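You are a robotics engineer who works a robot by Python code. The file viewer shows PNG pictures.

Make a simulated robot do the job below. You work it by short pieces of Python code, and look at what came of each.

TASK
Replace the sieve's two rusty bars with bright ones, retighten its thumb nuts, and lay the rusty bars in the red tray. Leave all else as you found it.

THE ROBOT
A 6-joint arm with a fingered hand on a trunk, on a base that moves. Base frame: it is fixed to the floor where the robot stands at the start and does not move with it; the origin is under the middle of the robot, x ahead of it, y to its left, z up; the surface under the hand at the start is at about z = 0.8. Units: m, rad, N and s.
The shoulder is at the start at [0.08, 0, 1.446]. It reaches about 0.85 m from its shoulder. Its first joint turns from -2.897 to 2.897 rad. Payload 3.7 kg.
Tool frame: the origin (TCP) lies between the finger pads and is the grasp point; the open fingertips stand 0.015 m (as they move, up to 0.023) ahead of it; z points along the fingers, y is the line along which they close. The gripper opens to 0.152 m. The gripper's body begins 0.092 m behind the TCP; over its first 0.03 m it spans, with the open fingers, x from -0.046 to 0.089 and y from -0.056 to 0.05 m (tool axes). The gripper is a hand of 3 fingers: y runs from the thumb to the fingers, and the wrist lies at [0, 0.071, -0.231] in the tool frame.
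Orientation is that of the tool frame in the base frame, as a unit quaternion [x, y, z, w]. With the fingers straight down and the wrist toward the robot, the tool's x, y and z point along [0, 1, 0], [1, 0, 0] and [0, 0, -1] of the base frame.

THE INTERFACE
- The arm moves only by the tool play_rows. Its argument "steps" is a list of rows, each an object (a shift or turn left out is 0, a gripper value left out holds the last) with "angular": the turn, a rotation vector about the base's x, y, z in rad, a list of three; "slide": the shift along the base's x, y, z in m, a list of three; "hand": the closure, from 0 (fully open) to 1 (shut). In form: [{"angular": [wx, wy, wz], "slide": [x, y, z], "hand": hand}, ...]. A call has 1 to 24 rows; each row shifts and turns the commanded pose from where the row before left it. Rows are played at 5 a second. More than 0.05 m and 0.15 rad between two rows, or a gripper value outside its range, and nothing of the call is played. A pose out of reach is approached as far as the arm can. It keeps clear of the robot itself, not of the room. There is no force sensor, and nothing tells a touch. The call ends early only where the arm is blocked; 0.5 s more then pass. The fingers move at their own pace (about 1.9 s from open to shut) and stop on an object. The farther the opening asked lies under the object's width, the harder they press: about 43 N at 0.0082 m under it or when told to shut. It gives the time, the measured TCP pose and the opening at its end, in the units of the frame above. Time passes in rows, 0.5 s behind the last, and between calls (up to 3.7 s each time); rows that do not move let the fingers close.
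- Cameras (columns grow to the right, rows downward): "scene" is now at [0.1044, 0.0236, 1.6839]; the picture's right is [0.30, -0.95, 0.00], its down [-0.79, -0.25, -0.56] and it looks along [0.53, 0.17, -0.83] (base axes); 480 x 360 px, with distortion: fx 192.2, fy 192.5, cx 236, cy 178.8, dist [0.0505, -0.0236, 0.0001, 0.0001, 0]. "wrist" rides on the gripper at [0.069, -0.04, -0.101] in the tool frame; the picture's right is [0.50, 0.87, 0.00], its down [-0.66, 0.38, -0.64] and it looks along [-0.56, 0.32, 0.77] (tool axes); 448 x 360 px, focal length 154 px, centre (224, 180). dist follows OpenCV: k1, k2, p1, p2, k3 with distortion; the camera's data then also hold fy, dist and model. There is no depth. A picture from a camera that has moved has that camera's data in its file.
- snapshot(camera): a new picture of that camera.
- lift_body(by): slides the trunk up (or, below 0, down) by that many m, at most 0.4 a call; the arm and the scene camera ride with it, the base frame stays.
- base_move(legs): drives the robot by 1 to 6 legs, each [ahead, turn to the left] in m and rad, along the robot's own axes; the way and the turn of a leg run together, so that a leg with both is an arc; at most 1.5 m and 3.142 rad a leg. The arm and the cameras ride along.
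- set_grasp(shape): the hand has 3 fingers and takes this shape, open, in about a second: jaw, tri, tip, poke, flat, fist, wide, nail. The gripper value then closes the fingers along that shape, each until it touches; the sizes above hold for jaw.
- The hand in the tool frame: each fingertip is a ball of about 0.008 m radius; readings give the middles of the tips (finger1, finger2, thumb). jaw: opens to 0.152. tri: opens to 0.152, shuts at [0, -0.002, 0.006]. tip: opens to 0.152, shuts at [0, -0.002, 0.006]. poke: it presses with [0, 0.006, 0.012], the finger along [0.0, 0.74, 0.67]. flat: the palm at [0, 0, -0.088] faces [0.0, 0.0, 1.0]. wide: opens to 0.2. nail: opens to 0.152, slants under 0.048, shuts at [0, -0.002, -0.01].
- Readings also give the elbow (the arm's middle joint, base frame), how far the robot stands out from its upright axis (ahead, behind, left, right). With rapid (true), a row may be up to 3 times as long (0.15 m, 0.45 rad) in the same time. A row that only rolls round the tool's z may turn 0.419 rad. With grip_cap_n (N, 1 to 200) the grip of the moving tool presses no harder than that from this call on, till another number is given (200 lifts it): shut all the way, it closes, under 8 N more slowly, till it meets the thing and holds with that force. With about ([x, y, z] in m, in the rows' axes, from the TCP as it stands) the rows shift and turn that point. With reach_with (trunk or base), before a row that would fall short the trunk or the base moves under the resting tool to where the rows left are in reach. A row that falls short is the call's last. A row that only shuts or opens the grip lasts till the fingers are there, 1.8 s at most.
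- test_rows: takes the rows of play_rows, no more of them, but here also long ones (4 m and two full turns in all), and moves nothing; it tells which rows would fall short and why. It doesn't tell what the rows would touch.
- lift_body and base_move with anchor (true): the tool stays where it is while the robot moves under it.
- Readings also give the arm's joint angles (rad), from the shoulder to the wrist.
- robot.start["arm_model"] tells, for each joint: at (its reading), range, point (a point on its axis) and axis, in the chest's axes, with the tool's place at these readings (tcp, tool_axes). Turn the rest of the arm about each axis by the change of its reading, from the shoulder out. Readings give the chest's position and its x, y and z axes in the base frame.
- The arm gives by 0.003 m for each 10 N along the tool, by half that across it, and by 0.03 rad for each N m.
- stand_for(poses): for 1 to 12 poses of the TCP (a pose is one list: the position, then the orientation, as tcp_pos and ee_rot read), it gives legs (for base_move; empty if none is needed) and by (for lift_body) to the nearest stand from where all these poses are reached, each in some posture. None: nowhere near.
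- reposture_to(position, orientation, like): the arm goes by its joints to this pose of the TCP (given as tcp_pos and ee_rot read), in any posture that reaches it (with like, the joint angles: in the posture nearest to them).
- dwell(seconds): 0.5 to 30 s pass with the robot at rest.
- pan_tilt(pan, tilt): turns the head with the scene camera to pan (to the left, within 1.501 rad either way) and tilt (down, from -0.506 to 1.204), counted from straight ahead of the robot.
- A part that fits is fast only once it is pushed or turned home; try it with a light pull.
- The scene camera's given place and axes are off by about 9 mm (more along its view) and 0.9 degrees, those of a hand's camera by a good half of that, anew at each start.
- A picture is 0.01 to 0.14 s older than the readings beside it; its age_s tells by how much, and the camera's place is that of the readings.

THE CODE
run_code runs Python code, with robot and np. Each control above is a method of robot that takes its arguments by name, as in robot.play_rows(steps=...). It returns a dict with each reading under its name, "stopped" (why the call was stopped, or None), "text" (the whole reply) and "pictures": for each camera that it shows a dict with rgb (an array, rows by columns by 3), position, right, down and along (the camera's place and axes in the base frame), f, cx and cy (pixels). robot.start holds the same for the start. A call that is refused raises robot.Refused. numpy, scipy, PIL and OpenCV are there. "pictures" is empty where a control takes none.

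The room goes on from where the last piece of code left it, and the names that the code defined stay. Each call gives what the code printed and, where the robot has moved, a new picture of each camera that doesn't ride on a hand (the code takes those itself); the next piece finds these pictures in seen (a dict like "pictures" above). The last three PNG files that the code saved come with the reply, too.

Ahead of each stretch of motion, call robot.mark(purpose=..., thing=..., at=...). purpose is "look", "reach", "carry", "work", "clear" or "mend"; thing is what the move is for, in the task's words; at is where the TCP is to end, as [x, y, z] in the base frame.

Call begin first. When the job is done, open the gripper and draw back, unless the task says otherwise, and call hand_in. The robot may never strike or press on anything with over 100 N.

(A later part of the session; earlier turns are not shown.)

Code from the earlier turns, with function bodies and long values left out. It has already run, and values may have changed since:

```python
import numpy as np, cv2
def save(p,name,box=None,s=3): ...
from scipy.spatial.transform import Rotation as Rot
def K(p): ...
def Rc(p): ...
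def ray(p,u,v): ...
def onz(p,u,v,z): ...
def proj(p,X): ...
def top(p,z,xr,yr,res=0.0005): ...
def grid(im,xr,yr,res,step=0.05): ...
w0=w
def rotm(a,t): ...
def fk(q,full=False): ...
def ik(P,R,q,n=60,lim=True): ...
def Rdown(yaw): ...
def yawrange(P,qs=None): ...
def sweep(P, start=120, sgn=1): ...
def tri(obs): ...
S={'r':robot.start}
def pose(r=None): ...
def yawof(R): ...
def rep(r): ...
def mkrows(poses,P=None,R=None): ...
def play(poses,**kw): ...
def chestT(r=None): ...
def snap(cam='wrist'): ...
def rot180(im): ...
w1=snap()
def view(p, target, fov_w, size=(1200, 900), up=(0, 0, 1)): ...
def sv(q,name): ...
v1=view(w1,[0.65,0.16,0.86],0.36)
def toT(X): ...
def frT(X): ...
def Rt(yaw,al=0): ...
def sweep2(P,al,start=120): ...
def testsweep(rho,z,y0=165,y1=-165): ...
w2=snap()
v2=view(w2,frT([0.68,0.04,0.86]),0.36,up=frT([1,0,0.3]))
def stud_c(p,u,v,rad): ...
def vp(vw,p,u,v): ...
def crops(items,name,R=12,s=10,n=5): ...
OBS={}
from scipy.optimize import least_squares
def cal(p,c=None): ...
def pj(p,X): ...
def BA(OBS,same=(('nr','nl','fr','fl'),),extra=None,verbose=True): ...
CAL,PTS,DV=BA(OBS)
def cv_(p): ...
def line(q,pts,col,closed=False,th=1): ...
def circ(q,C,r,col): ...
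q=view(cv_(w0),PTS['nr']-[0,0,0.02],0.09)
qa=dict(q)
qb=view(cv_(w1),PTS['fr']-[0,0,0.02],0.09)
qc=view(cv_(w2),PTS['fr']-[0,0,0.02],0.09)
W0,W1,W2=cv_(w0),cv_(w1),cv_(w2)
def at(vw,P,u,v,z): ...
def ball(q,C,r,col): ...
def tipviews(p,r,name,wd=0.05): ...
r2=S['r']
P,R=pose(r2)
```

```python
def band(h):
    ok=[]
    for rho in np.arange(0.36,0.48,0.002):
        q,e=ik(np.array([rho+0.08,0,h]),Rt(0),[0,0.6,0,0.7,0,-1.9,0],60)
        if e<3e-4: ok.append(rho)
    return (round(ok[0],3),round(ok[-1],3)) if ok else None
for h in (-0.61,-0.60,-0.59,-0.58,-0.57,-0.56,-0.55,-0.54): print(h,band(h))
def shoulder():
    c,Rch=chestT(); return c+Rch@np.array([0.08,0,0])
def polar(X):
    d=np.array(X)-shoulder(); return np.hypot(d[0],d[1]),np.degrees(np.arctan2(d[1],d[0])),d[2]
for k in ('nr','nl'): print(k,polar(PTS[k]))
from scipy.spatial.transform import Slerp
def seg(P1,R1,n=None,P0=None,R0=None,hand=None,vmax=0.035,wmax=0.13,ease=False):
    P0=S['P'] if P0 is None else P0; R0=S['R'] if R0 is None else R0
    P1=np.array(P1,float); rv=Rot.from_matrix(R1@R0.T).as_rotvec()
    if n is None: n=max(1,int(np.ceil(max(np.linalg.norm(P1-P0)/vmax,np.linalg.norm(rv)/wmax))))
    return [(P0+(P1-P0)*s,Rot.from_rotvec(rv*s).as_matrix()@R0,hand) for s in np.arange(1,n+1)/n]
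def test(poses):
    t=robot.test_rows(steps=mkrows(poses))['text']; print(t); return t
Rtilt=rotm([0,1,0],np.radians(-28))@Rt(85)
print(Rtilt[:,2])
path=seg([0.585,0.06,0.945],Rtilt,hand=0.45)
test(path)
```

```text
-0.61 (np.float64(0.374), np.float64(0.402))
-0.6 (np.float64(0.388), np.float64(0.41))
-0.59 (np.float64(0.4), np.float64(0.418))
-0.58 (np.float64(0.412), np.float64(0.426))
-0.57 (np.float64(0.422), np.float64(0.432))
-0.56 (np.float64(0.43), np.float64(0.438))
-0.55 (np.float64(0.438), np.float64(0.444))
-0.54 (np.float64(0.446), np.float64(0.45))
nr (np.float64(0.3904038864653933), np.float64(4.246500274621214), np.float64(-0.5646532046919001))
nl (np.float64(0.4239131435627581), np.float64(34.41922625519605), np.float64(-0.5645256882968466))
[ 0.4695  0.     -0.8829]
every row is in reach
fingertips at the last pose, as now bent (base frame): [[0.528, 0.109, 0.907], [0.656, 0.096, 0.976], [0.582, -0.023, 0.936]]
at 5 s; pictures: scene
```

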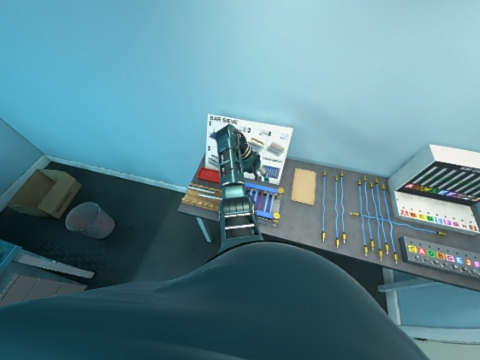

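```python
def band(h,al=0,be=0):
    ok=[]
    for rho in np.arange(0.33,0.50,0.003):
        good=True
        for y in (0,12,-12):
            q,e=ik(np.array([rho+0.08,0,h]),Rt(y,al),[0,0.6,0,0.7,0,-1.9,0],40)
            if e>3e-4: good=False;break
        if good: ok.append(rho)
    return (float(round(ok[0],3)),float(round(ok[-1],3))) if ok else None
for al in (0,-2,-4,-6):
    print(al,[(h,band(h,al)) for h in (-0.60,-0.59,-0.58,-0.57,-0.56)])
```

```text
0 [(-0.6, (0.39, 0.411)), (-0.59, (0.402, 0.417)), (-0.58, (0.411, 0.426)), (-0.57, (0.423, 0.432)), (-0.56, (0.432, 0.438))]
-2 [(-0.6, (0.393, 0.42)), (-0.59, (0.405, 0.426)), (-0.58, (0.417, 0.435)), (-0.57, (0.426, 0.441)), (-0.56, (0.438, 0.447))]
-4 [(-0.6, (0.393, 0.429)), (-0.59, (0.408, 0.438)), (-0.58, (0.42, 0.444)), (-0.57, (0.432, 0.45)), (-0.56, (0.441, 0.456))]
-6 [(-0.6, (0.396, 0.438)), (-0.59, (0.408, 0.447)), (-0.58, (0.423, 0.453)), (-0.57, (0.435, 0.459)), (-0.56, (0.444, 0.468))]
at 5 s; pictures: none, as the robot has not moved
```

```python
robot.mark(purpose='reach',thing='near right thumb nut',at=[0.601,0.051,0.886])
r=robot.set_grasp(shape='tri'); rep(r)
r=robot.lift_body(by=0.03); rep(r); S['P'],S['R']=pose()
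path=seg([0.585,0.06,0.945],Rtilt,hand=0.45)
r=play(path); r3=r; print(r['fingertips'])
w3=snap(); save(w3,'a.png',None,3)
tipviews(w3,r3,'b.png')
```

```text
t 6.3 P [0.6563 0.2204 1.    ] yaw 108.5 z [-0.003 -0.007 -1.   ] w 0.1518 stopped None q [-0.414, 0.66, 0.0, 1.168, -0.73, -1.923, -1.559] chest [0.1341, 0.0103, 1.4459]
t 7.4 P [0.6548 0.2206 1.0297] yaw 108.5 z [-0.003 -0.007 -1.   ] w 0.1518 stopped None q [-0.414, 0.658, 0.0, 1.168, -0.73, -1.923, -1.559] chest [0.1344, 0.0098, 1.4755]
t 9.3 P [0.584  0.0592 0.944 ] yaw 85.5 z [ 0.474  0.    -0.881] w 0.0825 stopped None q [-0.227, -0.026, 0.0, 1.794, -0.792, -1.656, -1.038] chest [0.1349, 0.01, 1.4755]
[[0.041, 0.0243, 0.0059], [-0.0407, 0.0242, 0.0056], [-0.0003, -0.052, 0.0064]]
at 9 s; pictures: scene, a.png, b.png
```

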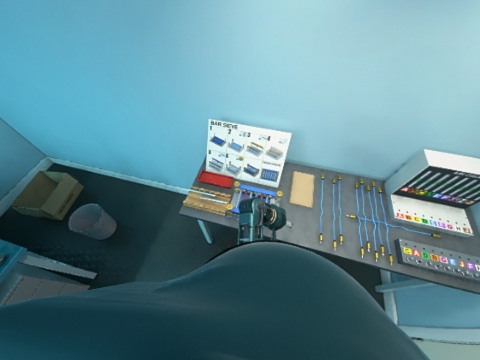

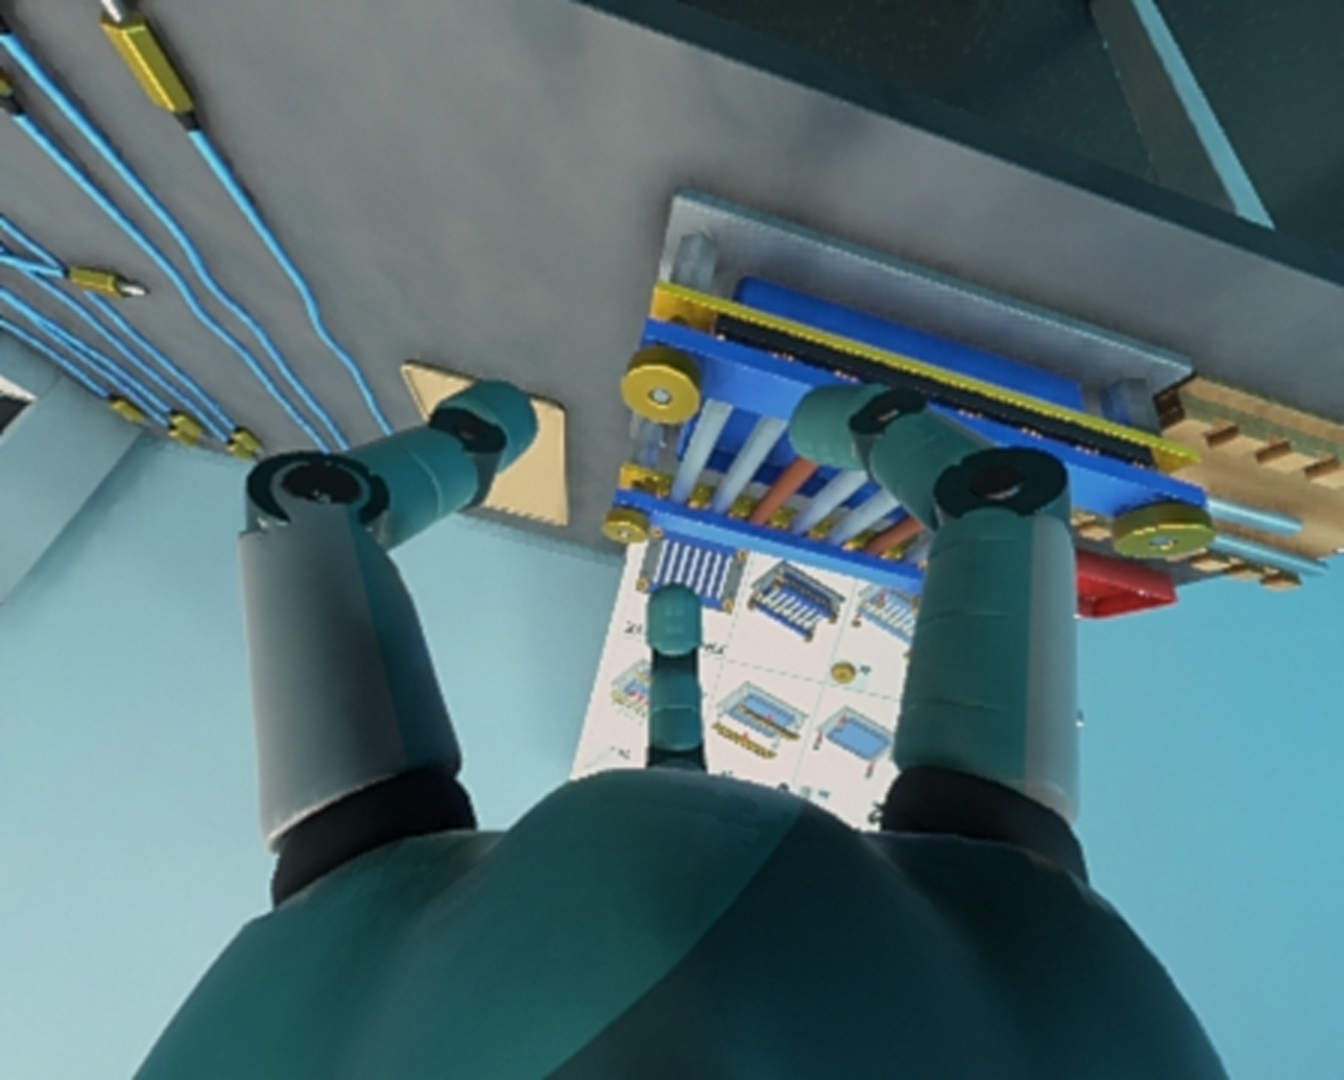

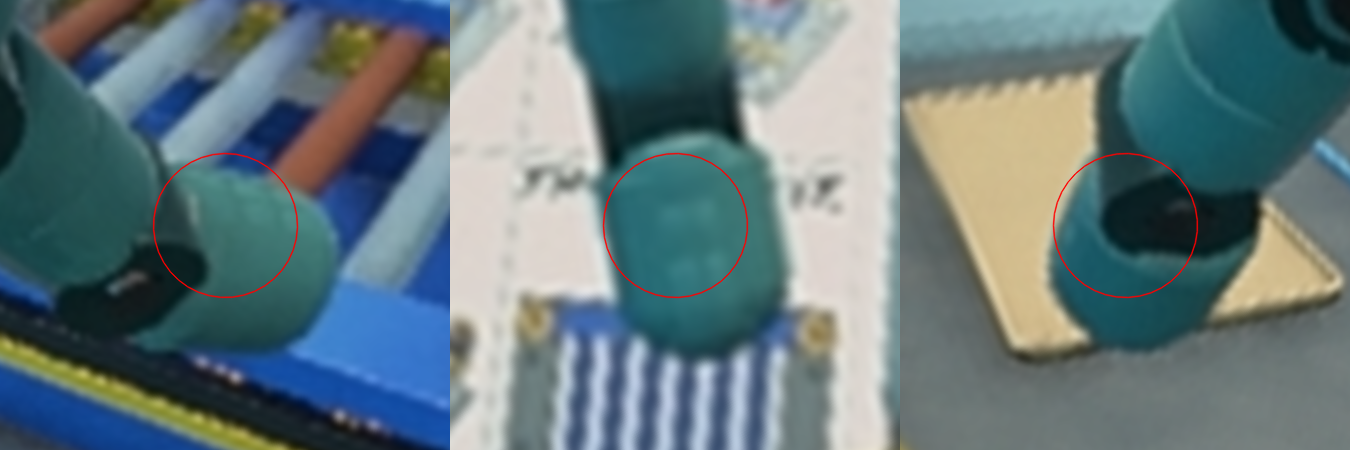

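```python
W3=cal(w3)
def addstud(k,p,rad):
    u,v=pj(cal(p),PTS[k])[0]; o=(p,*stud_c(p,u,v,rad)); print(k,(u,v),o[1:]); return o
new=[(w3,*stud_c(w3,660/3-.33,395/3-.33,4.5)),(w3,*stud_c(w3,626/3-.33,531/3-.33,2.5)),(w3,*stud_c(w3,1160/3-.33,543/3-.33,4.5)),(w3,677/3-.33,196/3-.33)]
print(new[0][1:],new[1][1:],new[2][1:],[pj(W3,PTS[k]) for k in ('nr','fr','nl','c1')])
crops(new,'a.png',n=4,s=14)
OBS['nr'].append(new[0]);OBS['fr'].append(new[1]+(0.4,));OBS['nl'].append(new[2]+(0.5,));OBS['c1'].append(new[3]+(0.6,))
CAL,PTS,DV=BA(OBS)
tipviews(w3,r3,'b.png')
sv(view(cv_(w3),PTS['nr']+[0,0.03,-0.03],0.16),'c.png')
```

```text
(np.float64(219.77), np.float64(131.38)) (np.float64(207.88), np.float64(177.0)) (np.float64(386.72), np.float64(179.71)) [array([[222.5227, 128.8941]]), array([[209.3762, 176.1173]]), array([[392.9452, 178.3878]]), array([[227.7301,  60.5664]])]
cost 24.09952833240922 n 21 cal [ 0.0004  0.0038 -0.0078 -0.0008 -0.0008  0.0106] sd [0.0007 0.0015 0.0011 0.0033 0.0036 0.0034]
nr [0.6021 0.051  0.8908] T [ 0.6002 -0.0696  0.8908] [0.001  0.0008 0.0013]
nl [0.562  0.262  0.8909] T [0.6029 0.1451 0.8909] [0.001  0.0011 0.0014]
fr [0.7313 0.0748 0.8909] T [ 0.7316 -0.072   0.8909] [0.0013 0.0012 0.0014]
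fl [0.6915 0.2865 0.8908] T [0.7347 0.1434 0.8908] [0.0013 0.0016 0.0014]
s1 [0.7012 0.0695 0.8085] T [ 0.701  -0.0712  0.8085] [0.0013 0.0012 0.0016]
c1 [0.5885 0.0343 0.804 ] T [ 0.5836 -0.0833  0.804 ] [0.001  0.0007 0.0019]
rs1 [0.6169 0.3041 0.8032] T [0.665  0.1755 0.8032] [0.0014 0.0019 0.0026]
at 9 s; pictures: a.png, b.png, c.png
```

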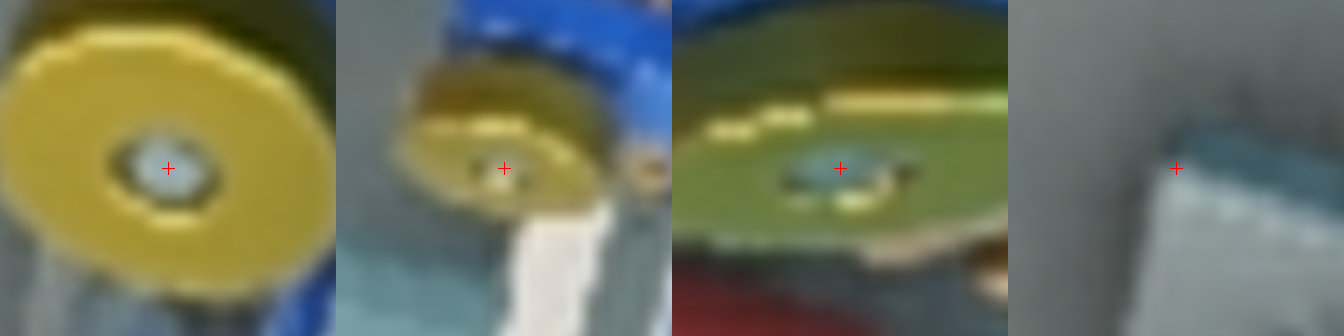

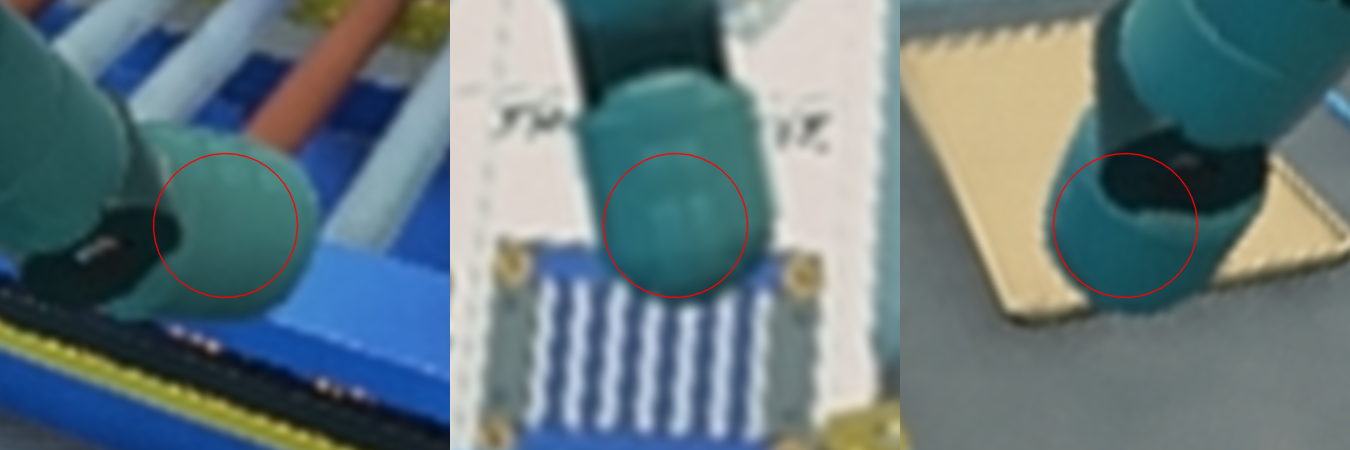

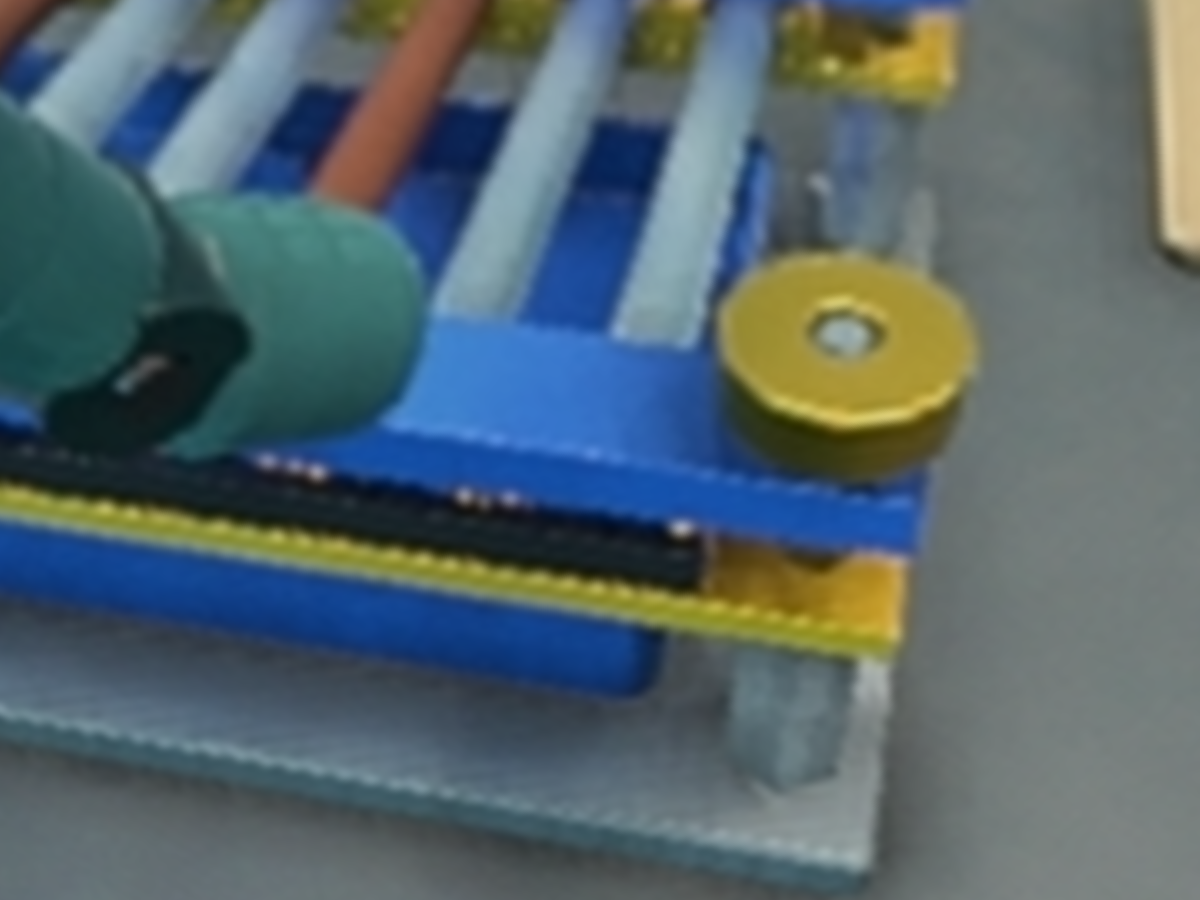

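```python
import inspect
def BA(OBS,same=(('nr','nl','fr','fl'),),extra=None,verbose=True):
    keys=list(OBS); views=[]
    for k in keys:
        for o in OBS[k]:
            if not any(o[0] is v for v in views): views.append(o[0])
    vi=lambda p:[i for i,v in enumerate(views) if v is p][0]
    X0=np.array([tri([(cal(o[0]),o[1],o[2]) for o in OBS[k]])[0] if len(OBS[k])>1 else onz(cal(OBS[k][0][0]),*OBS[k][0][1:3],0.88) for k in keys])
    nv=len(views)
    def f(x):
        c=x[:6]; dv=x[6:6+6*nv].reshape(nv,6); X=x[6+6*nv:].reshape(-1,3)
        cs=[cal(v,c+dv[i]) for i,v in enumerate(views)]
        res=[c[:3]/0.006,c[3:]/0.008,(dv[:,:3]/0.0004).ravel(),(dv[:,3:]/0.0015).ravel()]
        for i,k in enumerate(keys):
            for o in OBS[k]: res.append((pj(cs[vi(o[0])],X[i])[0]-o[1:3])/(o[3] if len(o)>3 else 0.25))
        for g in same:
            z=np.array([X[keys.index(k),2] for k in g if k in keys]); res.append((z-z.mean())/0.0004)
        if extra: res.append(np.array(extra({k:X[i] for i,k in enumerate(keys)})))
        return np.concatenate(res)
    s=least_squares(f,np.r_[CAL,np.zeros(6*nv),X0.ravel()],x_scale=0.001)
    cov=np.linalg.inv(s.jac.T@s.jac); sd=np.sqrt(np.diag(cov))
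    X=s.x[6+6*nv:].reshape(-1,3); sx=sd[6+6*nv:].reshape(-1,3)
    if verbose:
        print('cost',2*s.cost,'n',len(s.fun)-len(s.x),'cal',s.x[:6],'sd',sd[:6])
        for i,k in enumerate(keys): print(k,X[i],'T',toT(X[i]),sx[i])
    return s.x[:6],{k:X[i] for i,k in enumerate(keys)},[(v,s.x[6+6*i:12+6*i]) for i,v in enumerate(views)]
CAL,PTS,DV=BA(OBS)
def feasible(P,R,q=None):
    c,Rch=chestT(); q,e=ik(Rch.T@(np.array(P)-c),Rch.T@R,S['r']['joint angles'] if q is None else q,60); return q,e
def yawlims(P,al=0,y0=None):
    if y0 is None: y0=polar(P)[1]+120
    q,e=feasible(P,Rt(y0,al),[0,0.5,0,1.0,0,-0.9,-2.0]); out=[]
    if e>1e-3: return None
    for d in(-1,1):
        qq=q.copy(); y=y0
        while abs(y)<400:
            q2,e=feasible(P,Rt(y+2*d,al),qq)
            if e>5e-4: break
            qq=q2;y+=2*d
        out.append(round(y))
    return out
G=np.array([0,-0.0025,0.006])   # centre of the three tips in the tool frame
def gp(C,R,hand=None,g=None): return (np.array(C)-R@(G if g is None else g),R,hand)
C=PTS['nr']-[0,0,0.0035]
print(C,yawlims(gp(C,Rt(90))[0]))
```

```text
cost 15.638195084823158 n 21 cal [ 0.0001  0.0056 -0.0093  0.     -0.0022  0.0117] sd [0.0008 0.0017 0.0012 0.0036 0.0038 0.0036]
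nr [0.6025 0.0507 0.8924] T [ 0.6006 -0.07    0.8924] [0.001  0.0008 0.0015]
nl [0.5625 0.2623 0.8926] T [0.6034 0.1453 0.8926] [0.001  0.0011 0.0015]
fr [0.7319 0.0743 0.8925] T [ 0.7321 -0.0726  0.8925] [0.0013 0.0013 0.0015]
fl [0.6924 0.2866 0.8924] T [0.7355 0.1433 0.8924] [0.0014 0.0016 0.0015]
s1 [0.7017 0.069  0.81  ] T [ 0.7014 -0.0718  0.81  ] [0.0013 0.0012 0.0017]
c1 [0.5887 0.0339 0.8053] T [ 0.5837 -0.0837  0.8053] [0.001  0.0008 0.002 ]
rs1 [0.6176 0.3043 0.8047] T [0.6657 0.1755 0.8047] [0.0014 0.0019 0.0027]
[0.6025 0.0507 0.8889] [51, 179]
at 9 s; pictures: none, as the robot has not moved
```

```python
def chain(*wps,**kw):
    out=[];P,R=S['P'],S['R']
    for wp in wps:
        k=dict(kw); 
        if len(wp)>3: k.update(wp[3])
        s=seg(wp[0],wp[1],P0=P,R0=R,hand=wp[2],**k); out+=s; P,R=s[-1][0],s[-1][1]
    return out
def tipsW(r=None):
    r=r or S['r']; P,R=pose(r); return P+np.array(r['fingertips'])@R.T
def cc(T):
    T=np.array(T); A=2*(T[1:,:2]-T[0,:2]); b=(T[1:,:2]**2).sum(1)-(T[0,:2]**2).sum(); c=np.linalg.solve(A,b)
    return np.r_[c,T[:,2].mean()],np.linalg.norm(T[0,:2]-c)
def tips():
    print('tips',S['r']['fingertips'],'centre tool',cc(S['r']['fingertips']),'world',cc(tipsW())[0])
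path=chain(gp(C+[0,0,0.025],Rt(55),0.68),gp(C,Rt(55),0.68)+({'vmax':0.009},))
r=play(path); tips()
w4=snap(); r4=r
def showgrip(p,Cn,name='a.png',wd=0.10):
    q=view(cal(p),Cn,wd,(1000,800))
    for t in tipsW(): ball(q,t,0.008,(255,0,0))
    circ(q,Cn,0.0148,(255,255,255)); circ(q,Cn,0.004,(255,255,255))
    sv(q,name); return q
showgrip(w4,PTS['nr']); save(w4,'b.png',None,2)
```

```text
t 11.0 P [0.6025 0.0524 0.9239] yaw 61.7 z [ 0.105 -0.018 -0.994] w 0.0467 stopped None q [-0.089, 0.344, 0.0, 1.314, -0.599, -2.007, -0.96] chest [0.1322, 0.0098, 1.4769]
tips [[0.028, 0.0159, 0.0058], [-0.0277, 0.016, 0.0059], [0.0, -0.0319, 0.0064]] centre tool (array([0.0001, 0.0001, 0.006 ]), np.float64(0.032029839183159506)) world [0.603  0.0524 0.9179]
at 11 s; pictures: scene, a.png, b.png
```

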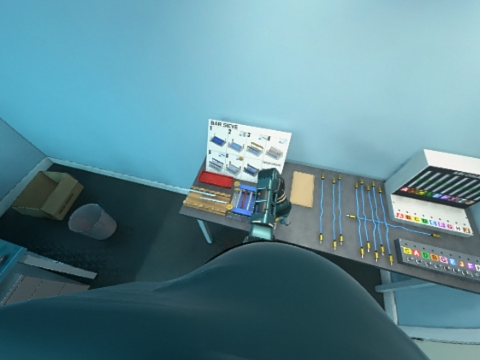

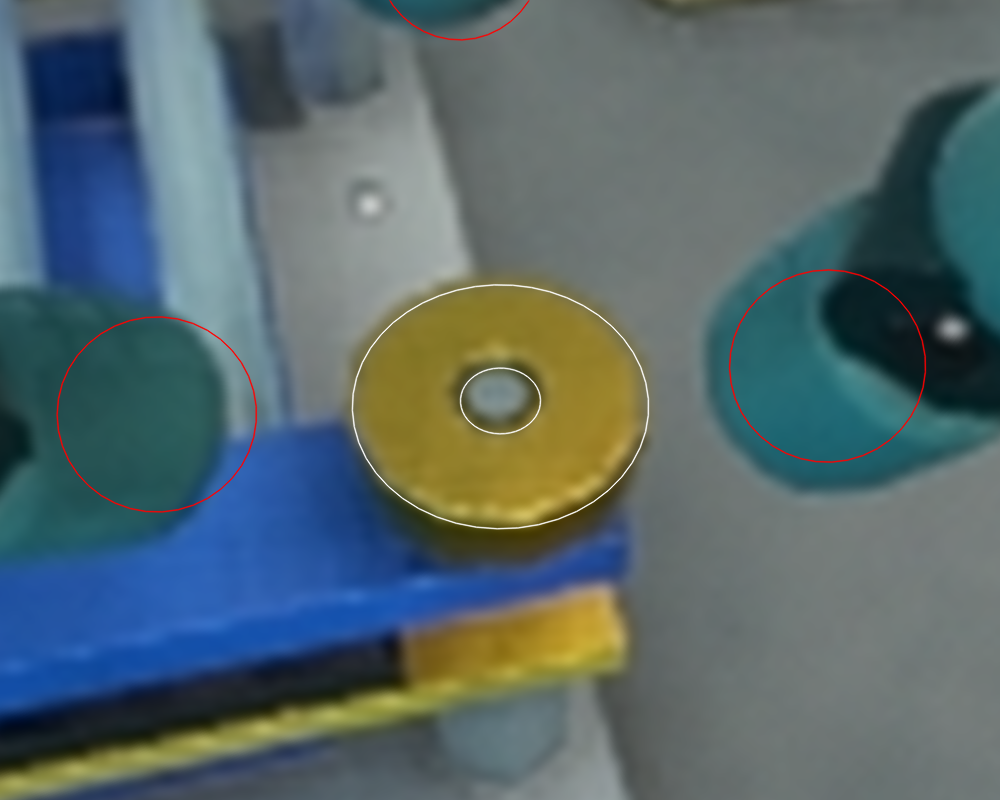

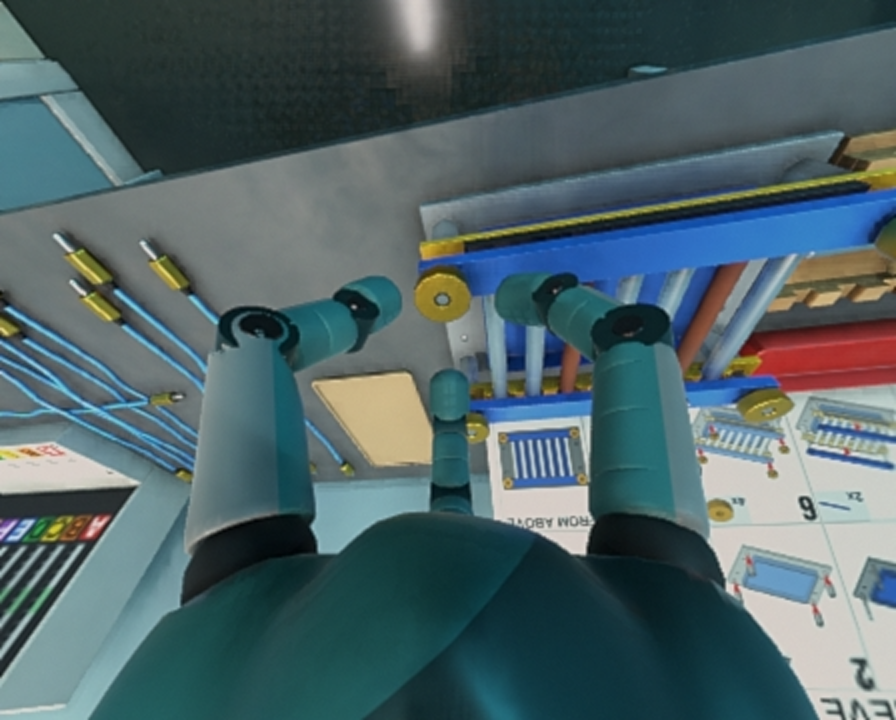

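```python
print(r['text'])
rs=robot.snapshot(camera='wrist'); print(rs['text']); print(rs.keys())
print(robot.test_rows(steps=[{'slide':[0,0,0]}])['text'])
Pc=rs['pictures']['wrist']; print(Pc['position'],w4['position'])
```

```text
time: 11.0
tcp_pos: [0.6025, 0.0524, 0.9239]
ee_rot: [0.245, 0.968, 0.004, 0.053]
gripper_width: 0.0467
shape: tri
fingertips: [[0.028, 0.0159, 0.0058], [-0.0277, 0.016, 0.0059], [0.0, -0.0319, 0.0064]]
joint angles: [-0.089, 0.344, 0.0, 1.314, -0.599, -2.007, -0.96]
elbow: [0.3557, 0.0566, 1.1662]
out of reach, approached as far as the arm can: row 6 (row 6: joint 5 at its end (1 is at the shoulder); short by 0.004 m and 0.105 rad)
joints allow a turn about the tool's z of: [0.0, -1.92]
trunk travel left (down, up): [-0.837, 0.003]
robot x, y, heading: [0.1328, 0.0128, 0.15]
stands out: [0.538, 0.268, 0.304, 0.304]
chest position: [0.1322, 0.0098, 1.4769]
chest axes: [[0.9887, 0.1502, 0.0004], [-0.1502, 0.9887, -0.0001], [-0.0004, 0.0, 1.0]]
head pan, tilt: [0.307, 0.979]
taken
dict_keys(['stopped', 'text', 'taken', 'pictures'])
every row is in reach
fingertips at the last pose, as now bent (base frame): [[0.587, 0.081, 0.915], [0.636, 0.054, 0.921], [0.588, 0.025, 0.916]]
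[0.5126 0.0547 1.016 ] [0.5126 0.0547 1.016 ]
at 11 s; pictures: scene
```

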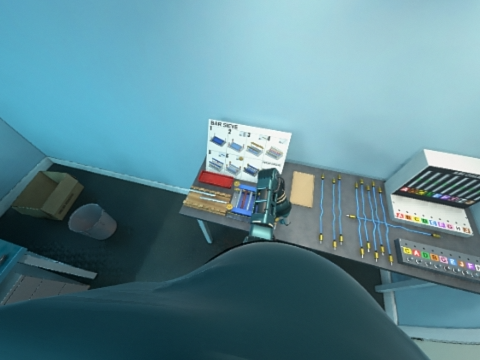

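```python
for p_,r_ in ((w0,robot.start),(w2,r2),(w3,r3),(w4,r4)):
    P,R=pose(r_); print(R.T@(p_['position']-P), Rot.from_matrix(R.T@Rc(p_)).as_rotvec())
```

```text
[ 0.0707 -0.0415 -0.1008] [-0.6308 -0.3653  1.0035]
[ 0.0685 -0.0398 -0.1006] [-0.6374 -0.3663  1.0031]
[ 0.067  -0.0392 -0.0996] [-0.6314 -0.3658  1.0056]
[ 0.0704 -0.0375 -0.101 ] [-0.6333 -0.3679  1.001 ]
at 11 s; pictures: none, as the robot has not moved
```

```python
import re,json
a40=np.radians(40); 
MR=np.stack([[0.5,np.sqrt(3)/2,0],[-np.cos(a40)*np.sqrt(3)/2,np.cos(a40)*0.5,-np.sin(a40)],[-np.sin(a40)*np.sqrt(3)/2,np.sin(a40)*0.5,np.cos(a40)]],1)
print(Rot.from_matrix(MR).as_rotvec())
CAMT=np.array([0.0693,-0.04,-0.101])
def camtool(p):
    R=Rot.from_matrix(Rc(p)).as_matrix()@MR.T; return p['position']-R@CAMT,R
def fuse(p,r,cmd=None):
    L=[pose(r),camtool(p)]
    if cmd is not None: L.append(cmd)
    P=np.mean([l[0] for l in L],0); R=Rot.from_matrix(np.array([l[1] for l in L])).mean().as_matrix()
    p['given']=(p['position'].copy(),Rc(p).copy())
    p['tool']=(P,R); p['position']=P+R@CAMT; M=R@MR; p['right'],p['down'],p['along']=M[:,0],M[:,1],M[:,2]
    p['tips']=np.array(r['fingertips']); p['cmd']=cmd
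    return p
for p_,r_ in ((w0,robot.start),(w2,r2),(w3,r3),(w4,r4)): fuse(p_,r_)
fuse(w1,{'tcp_pos':[0.5488,0.1297,0.9998],'ee_rot':Rot.from_matrix(camtool(w1)[1]).as_quat(),'fingertips':robot.start['fingertips']})
def snap(usecmd=True):
    p=robot.snapshot(camera='wrist')['pictures']['wrist']
    return fuse(p,S['r'],(S['P'].copy(),S['R'].copy()) if usecmd else None)
def play(poses,check=True,**kw):
    for i in range(0,len(poses),24):
        ch=poses[i:i+24]; rows=mkrows(ch)
        if check:
            t=robot.test_rows(steps=rows)['text']
            if not t.startswith('every row'): raise RuntimeError(t)
        r=robot.play_rows(steps=rows,**kw)
        S['P'],S['R']=np.array(ch[-1][0],float),ch[-1][1]
        rep(r)
        if r['stopped'] or 'out of reach' in r['text'] or 'blocked' in r['text']:
            S['P'],S['R']=pose(r); raise RuntimeError(r['text'])
    print('  dev mm',((pose(r)[0]-S['P'])*1000).round(1),'deg',np.degrees(Rot.from_matrix(pose(r)[1]@S['R'].T).as_rotvec()).round(2))
    return r
S['P'],S['R']=w4['tool']
OBS['nr'].append((w4,*stud_c(w4,*pj(cal(w4),PTS['nr'])[0],5)))
OBS['s1'].append((w4,464/2-.25,338/2-.25,0.5))
CAL,PTS,DV=BA(OBS)
G=np.array([0,0,0.006])
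C=PTS['nr']-[0,0,0.0035]
path=chain(gp(C+[0,0,0.012],Rt(64),0.68),gp(C,Rt(58),0.68)+({'vmax':0.007},))
r=play(path); tips()
w5=snap()
def showgrip(p,Cn,name='a.png',wd=0.10):
    q=view(cal(p),Cn,wd,(1000,800)); P,R=p['tool']
    for t in P+p['tips']@R.T: ball(q,t,0.008,(255,0,0))
    circ(q,Cn,0.0148,(255,255,255)); circ(q,Cn,0.004,(255,255,255))
    sv(q,name); return q
showgrip(w5,PTS['nr'])
```

```text
[-0.6321 -0.365   1.0027]
cost 10.36412791394813 n 25 cal [-0.0004  0.0036 -0.0068  0.0012 -0.0009  0.011 ] sd [0.0007 0.0016 0.0012 0.0034 0.0038 0.0035]
nr [0.6023 0.0496 0.8901] T [ 0.6001 -0.071   0.8901] [0.001  0.0008 0.0015]
nl [0.5621 0.2606 0.8902] T [0.6027 0.1437 0.8902] [0.001  0.001  0.0015]
fr [0.7314 0.0734 0.8901] T [ 0.7314 -0.0733  0.8901] [0.0013 0.0013 0.0015]
fl [0.6913 0.2848 0.8901] T [0.7342 0.1418 0.8901] [0.0014 0.0016 0.0015]
s1 [0.7008 0.068  0.8084] T [ 0.7004 -0.0726  0.8084] [0.0013 0.0012 0.0017]
c1 [0.5884 0.0329 0.8038] T [ 0.5832 -0.0847  0.8038] [0.001  0.0008 0.002 ]
rs1 [0.6167 0.302  0.8031] T [0.6644 0.1735 0.8031] [0.0014 0.0018 0.0027]
t 11.8 P [0.603  0.0496 0.8929] yaw 57.8 z [ 0.  0. -1.] w 0.0468 stopped None q [-0.049, 0.445, 0.0, 1.031, -0.524, -1.95, -0.888] chest [0.132, 0.0099, 1.4769]
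  dev mm [ 0.7 -0.   0.3] deg [ 0.   -0.   -0.16]
tips [[0.028, 0.0159, 0.0058], [-0.0277, 0.016, 0.0059], [0.0, -0.0319, 0.0064]] centre tool (array([0.0001, 0.0001, 0.006 ]), np.float64(0.032029839183159506)) world [0.603  0.0498 0.8869]
at 12 s; pictures: scene, a.png
```

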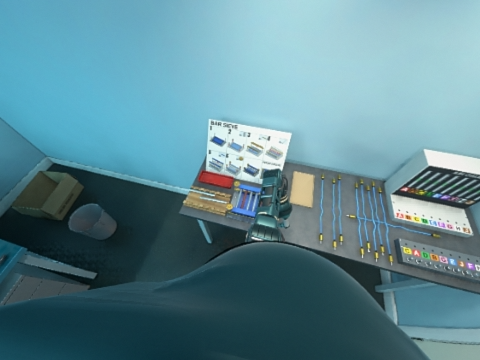

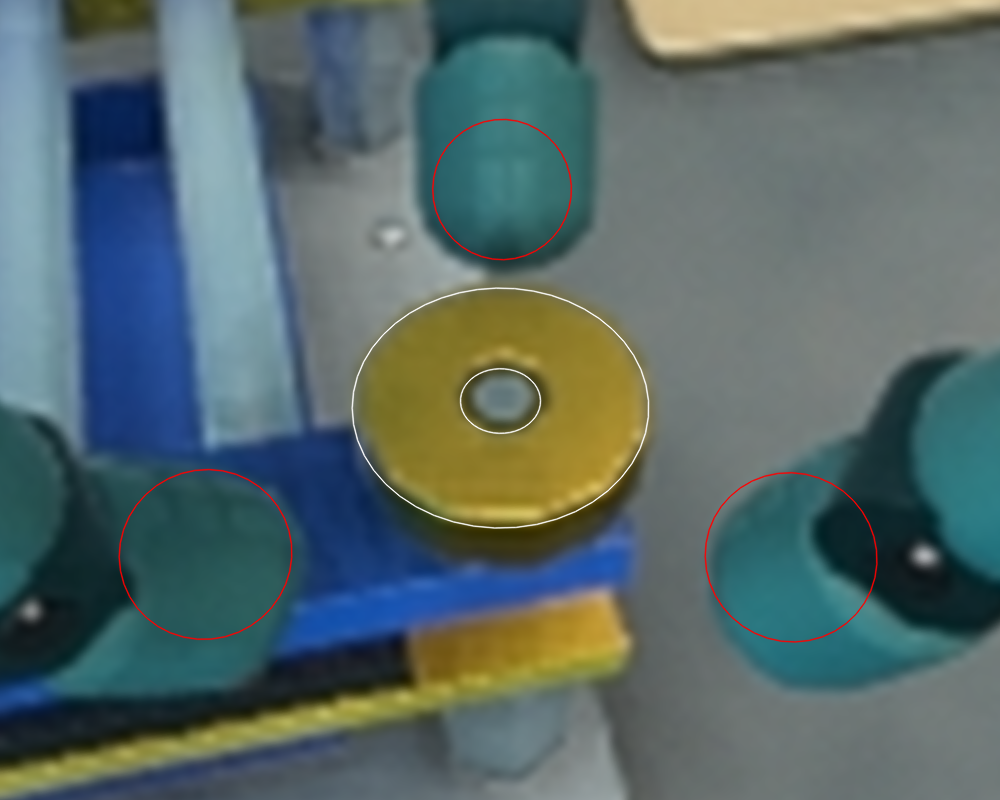

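```python
robot.mark(purpose='work',thing='near right thumb nut (unscrew)',at=S['P'].tolist())
r=play([(S['P'],S['R'],1.0)],grip_cap_n=30); tips(); print(r['text'])
w6=snap(); showgrip(w6,PTS['nr'])
```

```text
t 13.5 P [0.601  0.0481 0.8923] yaw 58.1 z [-0.001  0.002 -1.   ] w 0.0245 stopped None q [-0.049, 0.443, 0.0, 1.031, -0.524, -1.946, -0.892] chest [0.1344, 0.0097, 1.4773]
  dev mm [-1.3 -1.5 -0.3] deg [0.14 0.08 0.06]
tips [[0.0172, 0.0105, 0.0052], [-0.017, 0.0092, 0.0047], [0.0002, -0.0189, 0.005]] centre tool (array([0.0005, 0.0006, 0.005 ]), np.float64(0.019470433476453202)) world [0.6009 0.0488 0.8873]
time: 13.5
tcp_pos: [0.601, 0.0481, 0.8923]
ee_rot: [0.275, 0.961, 0.001, -0.001]
gripper_width: 0.0245
shape: tri
fingertips: [[0.0172, 0.0105, 0.0052], [-0.017, 0.0092, 0.0047], [0.0002, -0.0189, 0.005]]
joint angles: [-0.049, 0.443, 0.0, 1.031, -0.524, -1.946, -0.892]
elbow: [0.3886, 0.0547, 1.1833]
joints allow a turn about the tool's z of: [0.175, -2.094]
trunk travel left (down, up): [-0.837, 0.003]
robot x, y, heading: [0.1328, 0.0128, 0.15]
stands out: [0.566, 0.268, 0.304, 0.304]
chest position: [0.1344, 0.0097, 1.4773]
chest axes: [[0.9887, 0.1501, -0.0001], [-0.1501, 0.9887, 0.0004], [0.0001, -0.0004, 1.0]]
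head pan, tilt: [0.307, 0.979]
at 14 s; pictures: scene, a.png
```

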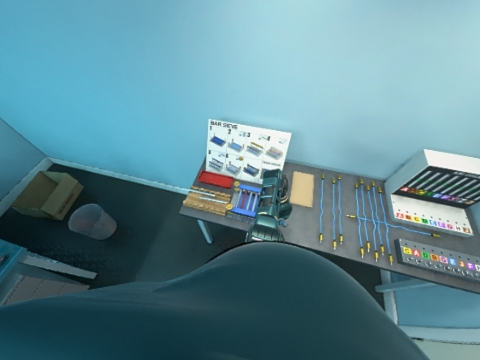

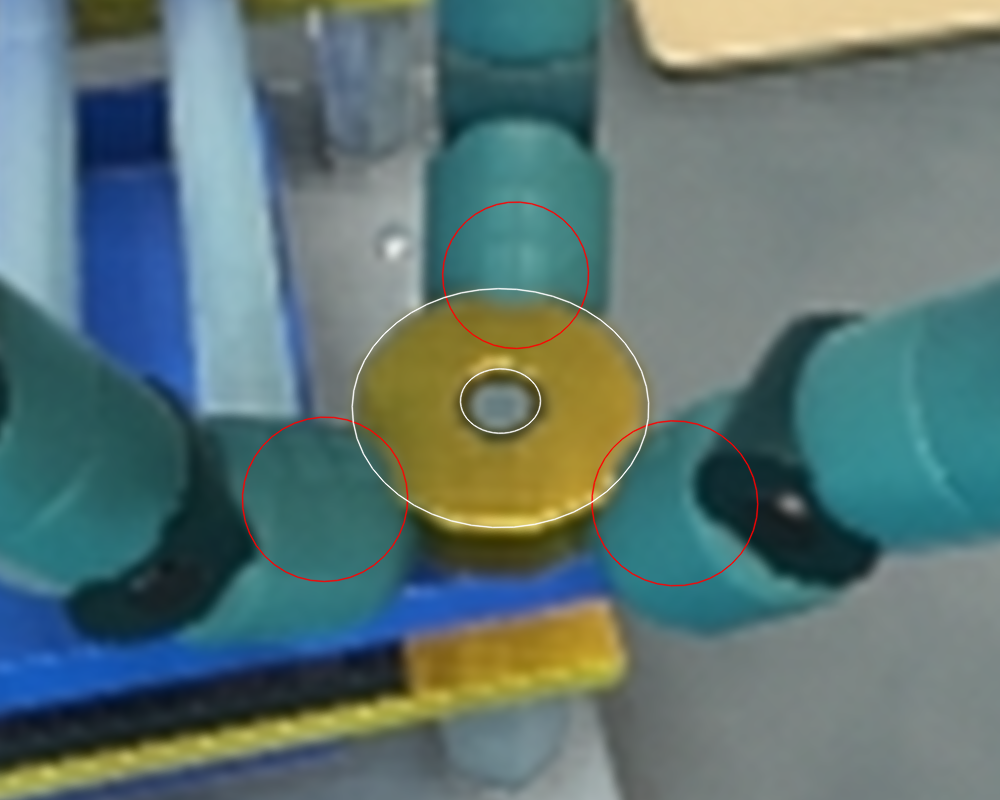

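```python
def turn(y0,y1,step=12,P=None,dz=0,hand=None):
    P=S['P'] if P is None else P
    n=int(np.ceil(abs(y1-y0)/step)); 
    return [(P+np.array([0,0,dz*s]),Rt(y0+(y1-y0)*s),hand) for s in np.arange(1,n+1)/n]
r=play(turn(58,70,6)+turn(70,176,11)); tips()
w7=snap(); showgrip(w7,PTS['nr'],wd=0.08)
```

```text
t 16.4 P [0.6025 0.0504 0.893 ] yaw 175.9 z [ 0.001 -0.001 -1.   ] w 0.0246 stopped None q [0.045, 0.068, 0.0, 1.578, -0.141, -0.958, -2.925] chest [0.132, 0.0108, 1.476]
  dev mm [0.2 0.8 0.4] deg [-0.08 -0.08 -0.05]
tips [[0.0179, 0.0103, 0.005], [-0.017, 0.0092, 0.0047], [-0.0002, -0.0185, 0.0046]] centre tool (array([0.0007, 0.001 , 0.0048]), np.float64(0.019527908162219783)) world [0.6015 0.0497 0.8882]
at 16 s; pictures: scene, a.png
```

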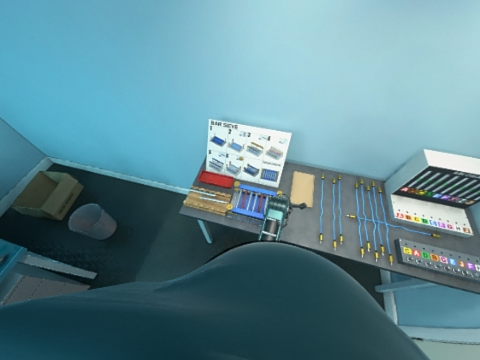

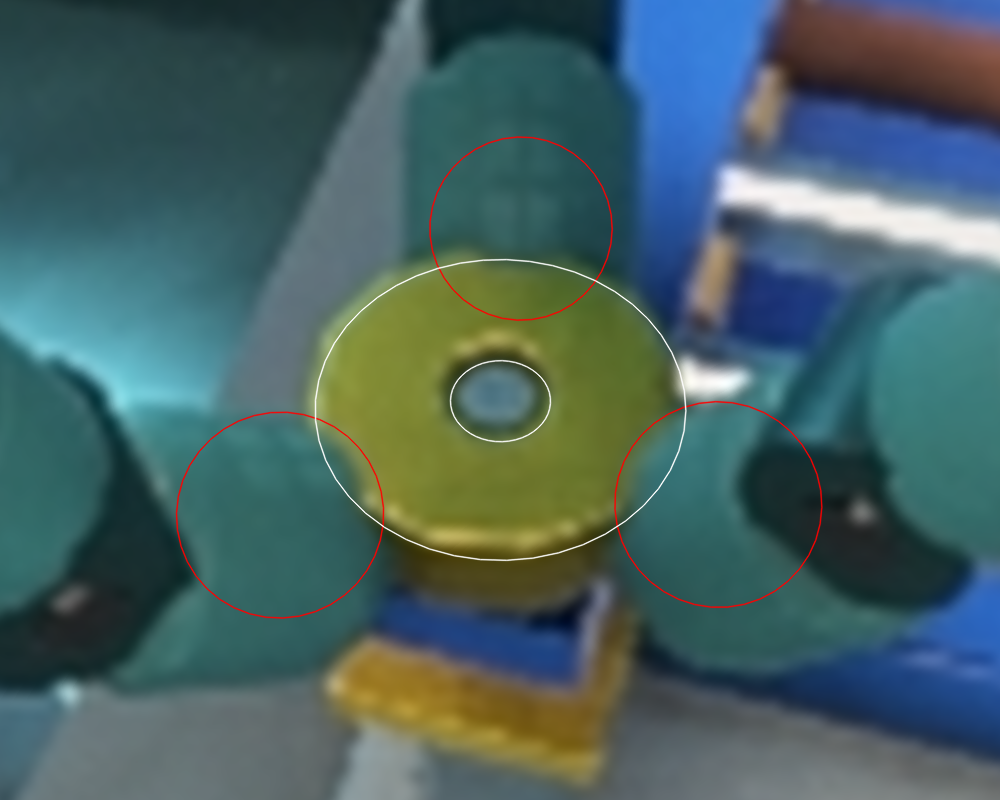

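```python
def toolview(p,Ct=(0,0,0.002),wd=0.04,size=(600,600)):
    P,R=p['tool']; return view(cal(p),P+R@np.array(Ct),wd,size,up=-R[:,2])
sv(np.hstack([toolview(x)['rgb'] for x in (w5,w6,w7)]),'a.png')
sv(np.hstack([toolview(x,wd=0.016)['rgb'] for x in (w5,w6,w7)]),'b.png')
save(w7,'c.png',None,2)
```

```text
at 16 s; pictures: a.png, b.png, c.png
```

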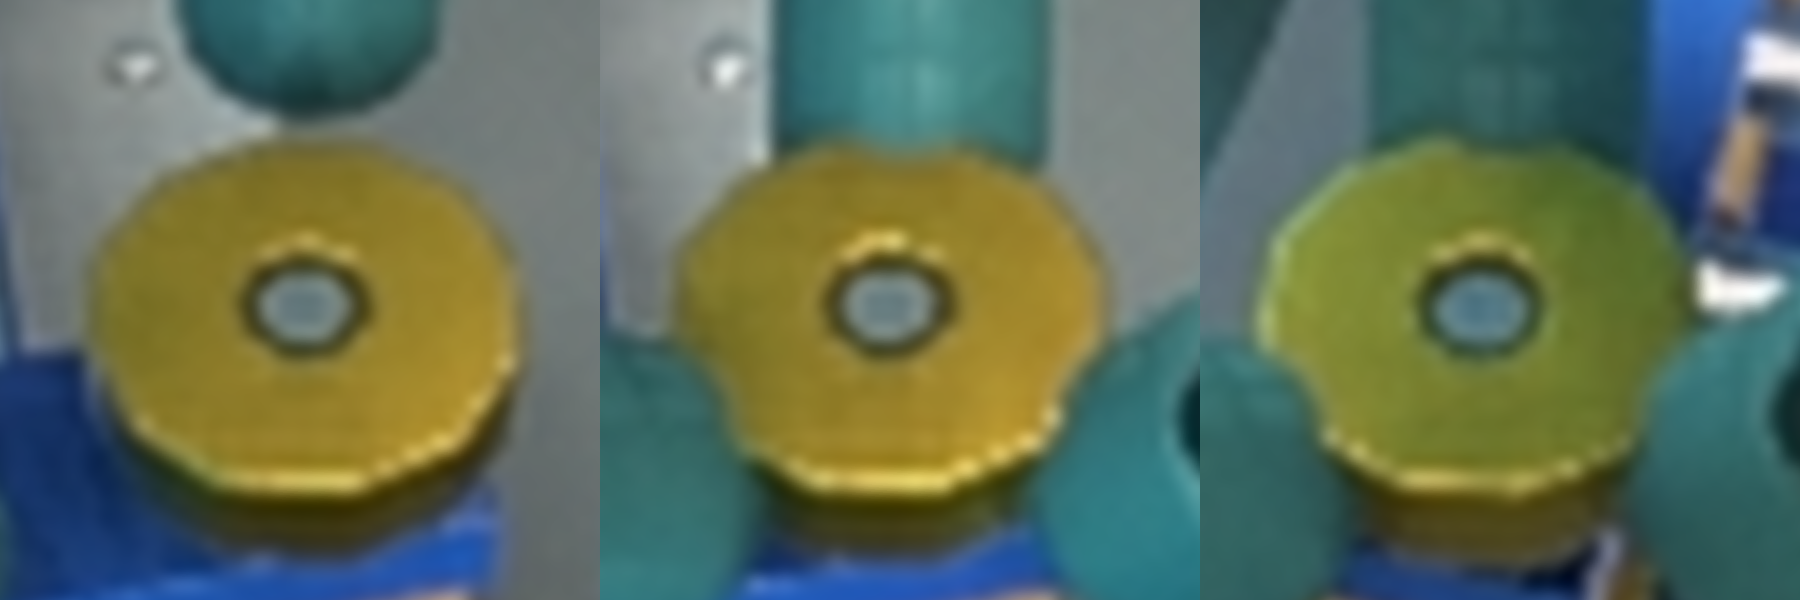

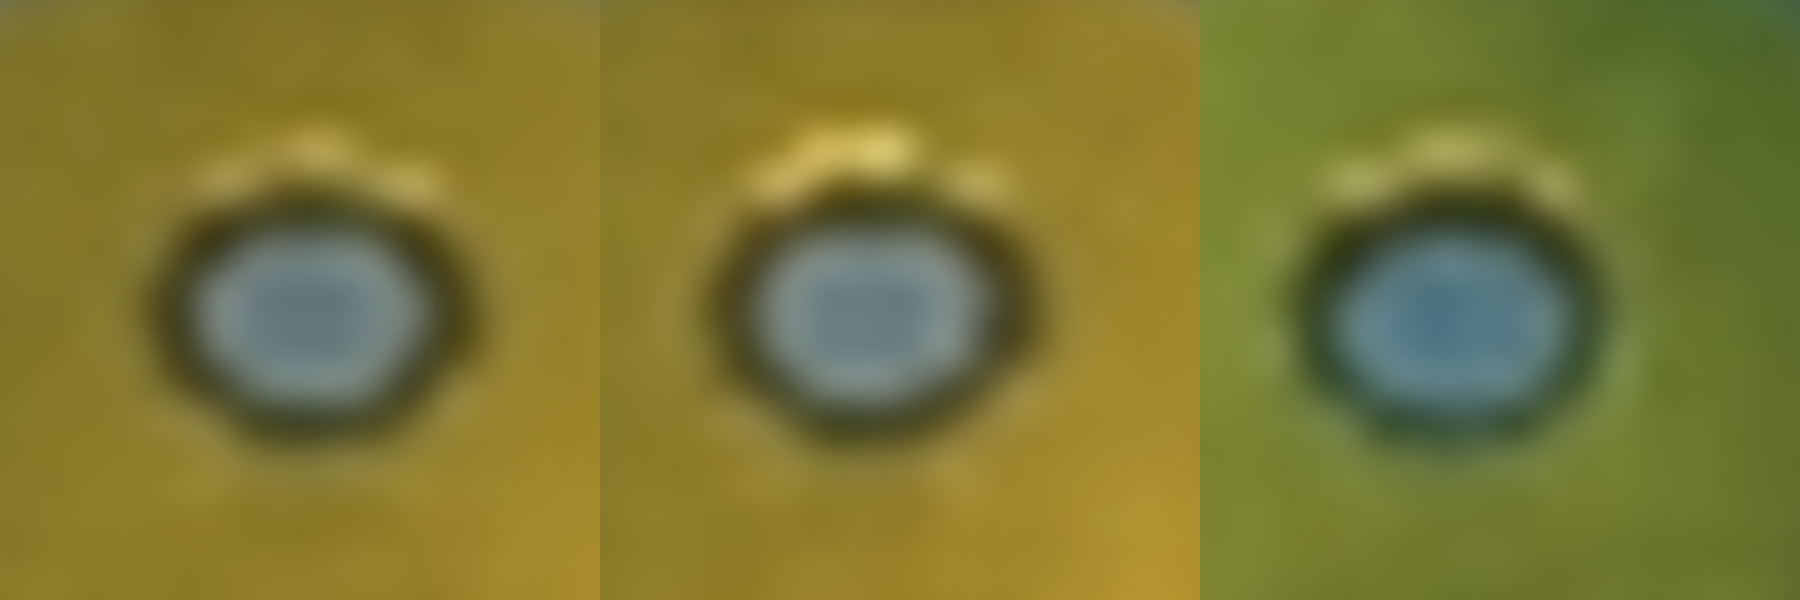

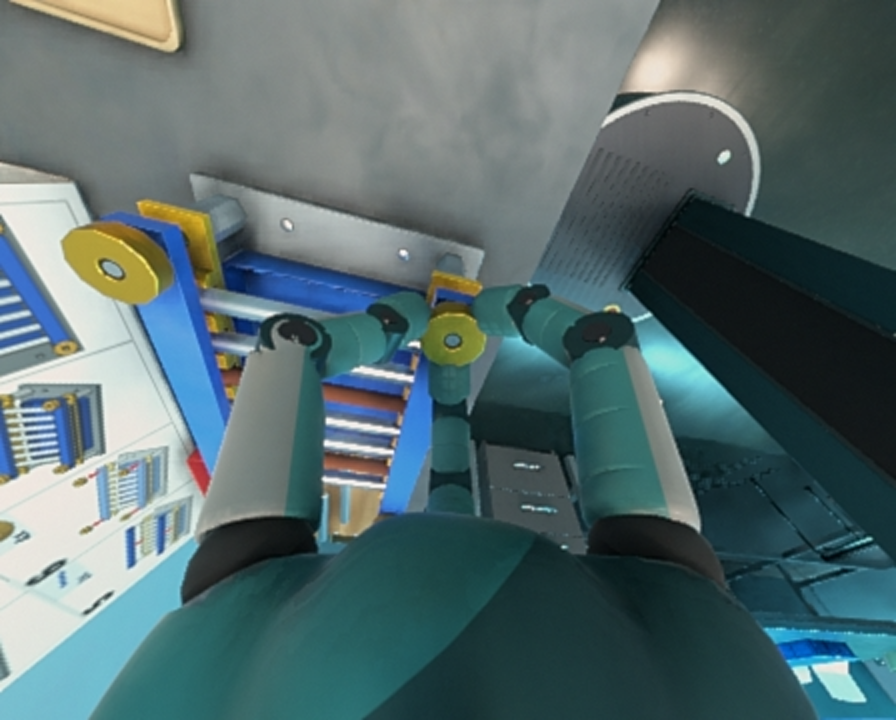

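```python
Pn=S['P'].copy()
r=play([(Pn+[0,0,0.0025],S['R'],None)]); tips()
w8=snap()
sv(np.hstack([toolview(x)['rgb'] for x in (w7,w8)]),'a.png')
```

```text
t 17.1 P [0.6024 0.0503 0.8934] yaw 175.9 z [ 0.  0. -1.] w 0.0246 stopped None q [0.047, 0.065, 0.0, 1.585, -0.14, -0.963, -2.927] chest [0.1337, 0.0107, 1.4771]
  dev mm [ 0.1  0.7 -1.7] deg [ 0.    0.   -0.13]
tips [[0.0171, 0.0099, 0.0062], [-0.017, 0.0092, 0.0047], [-0.0002, -0.0185, 0.0046]] centre tool (array([0.0002, 0.0007, 0.0052]), np.float64(0.019211161735912113)) world [0.6017 0.0501 0.8882]
at 17 s; pictures: scene, a.png
```

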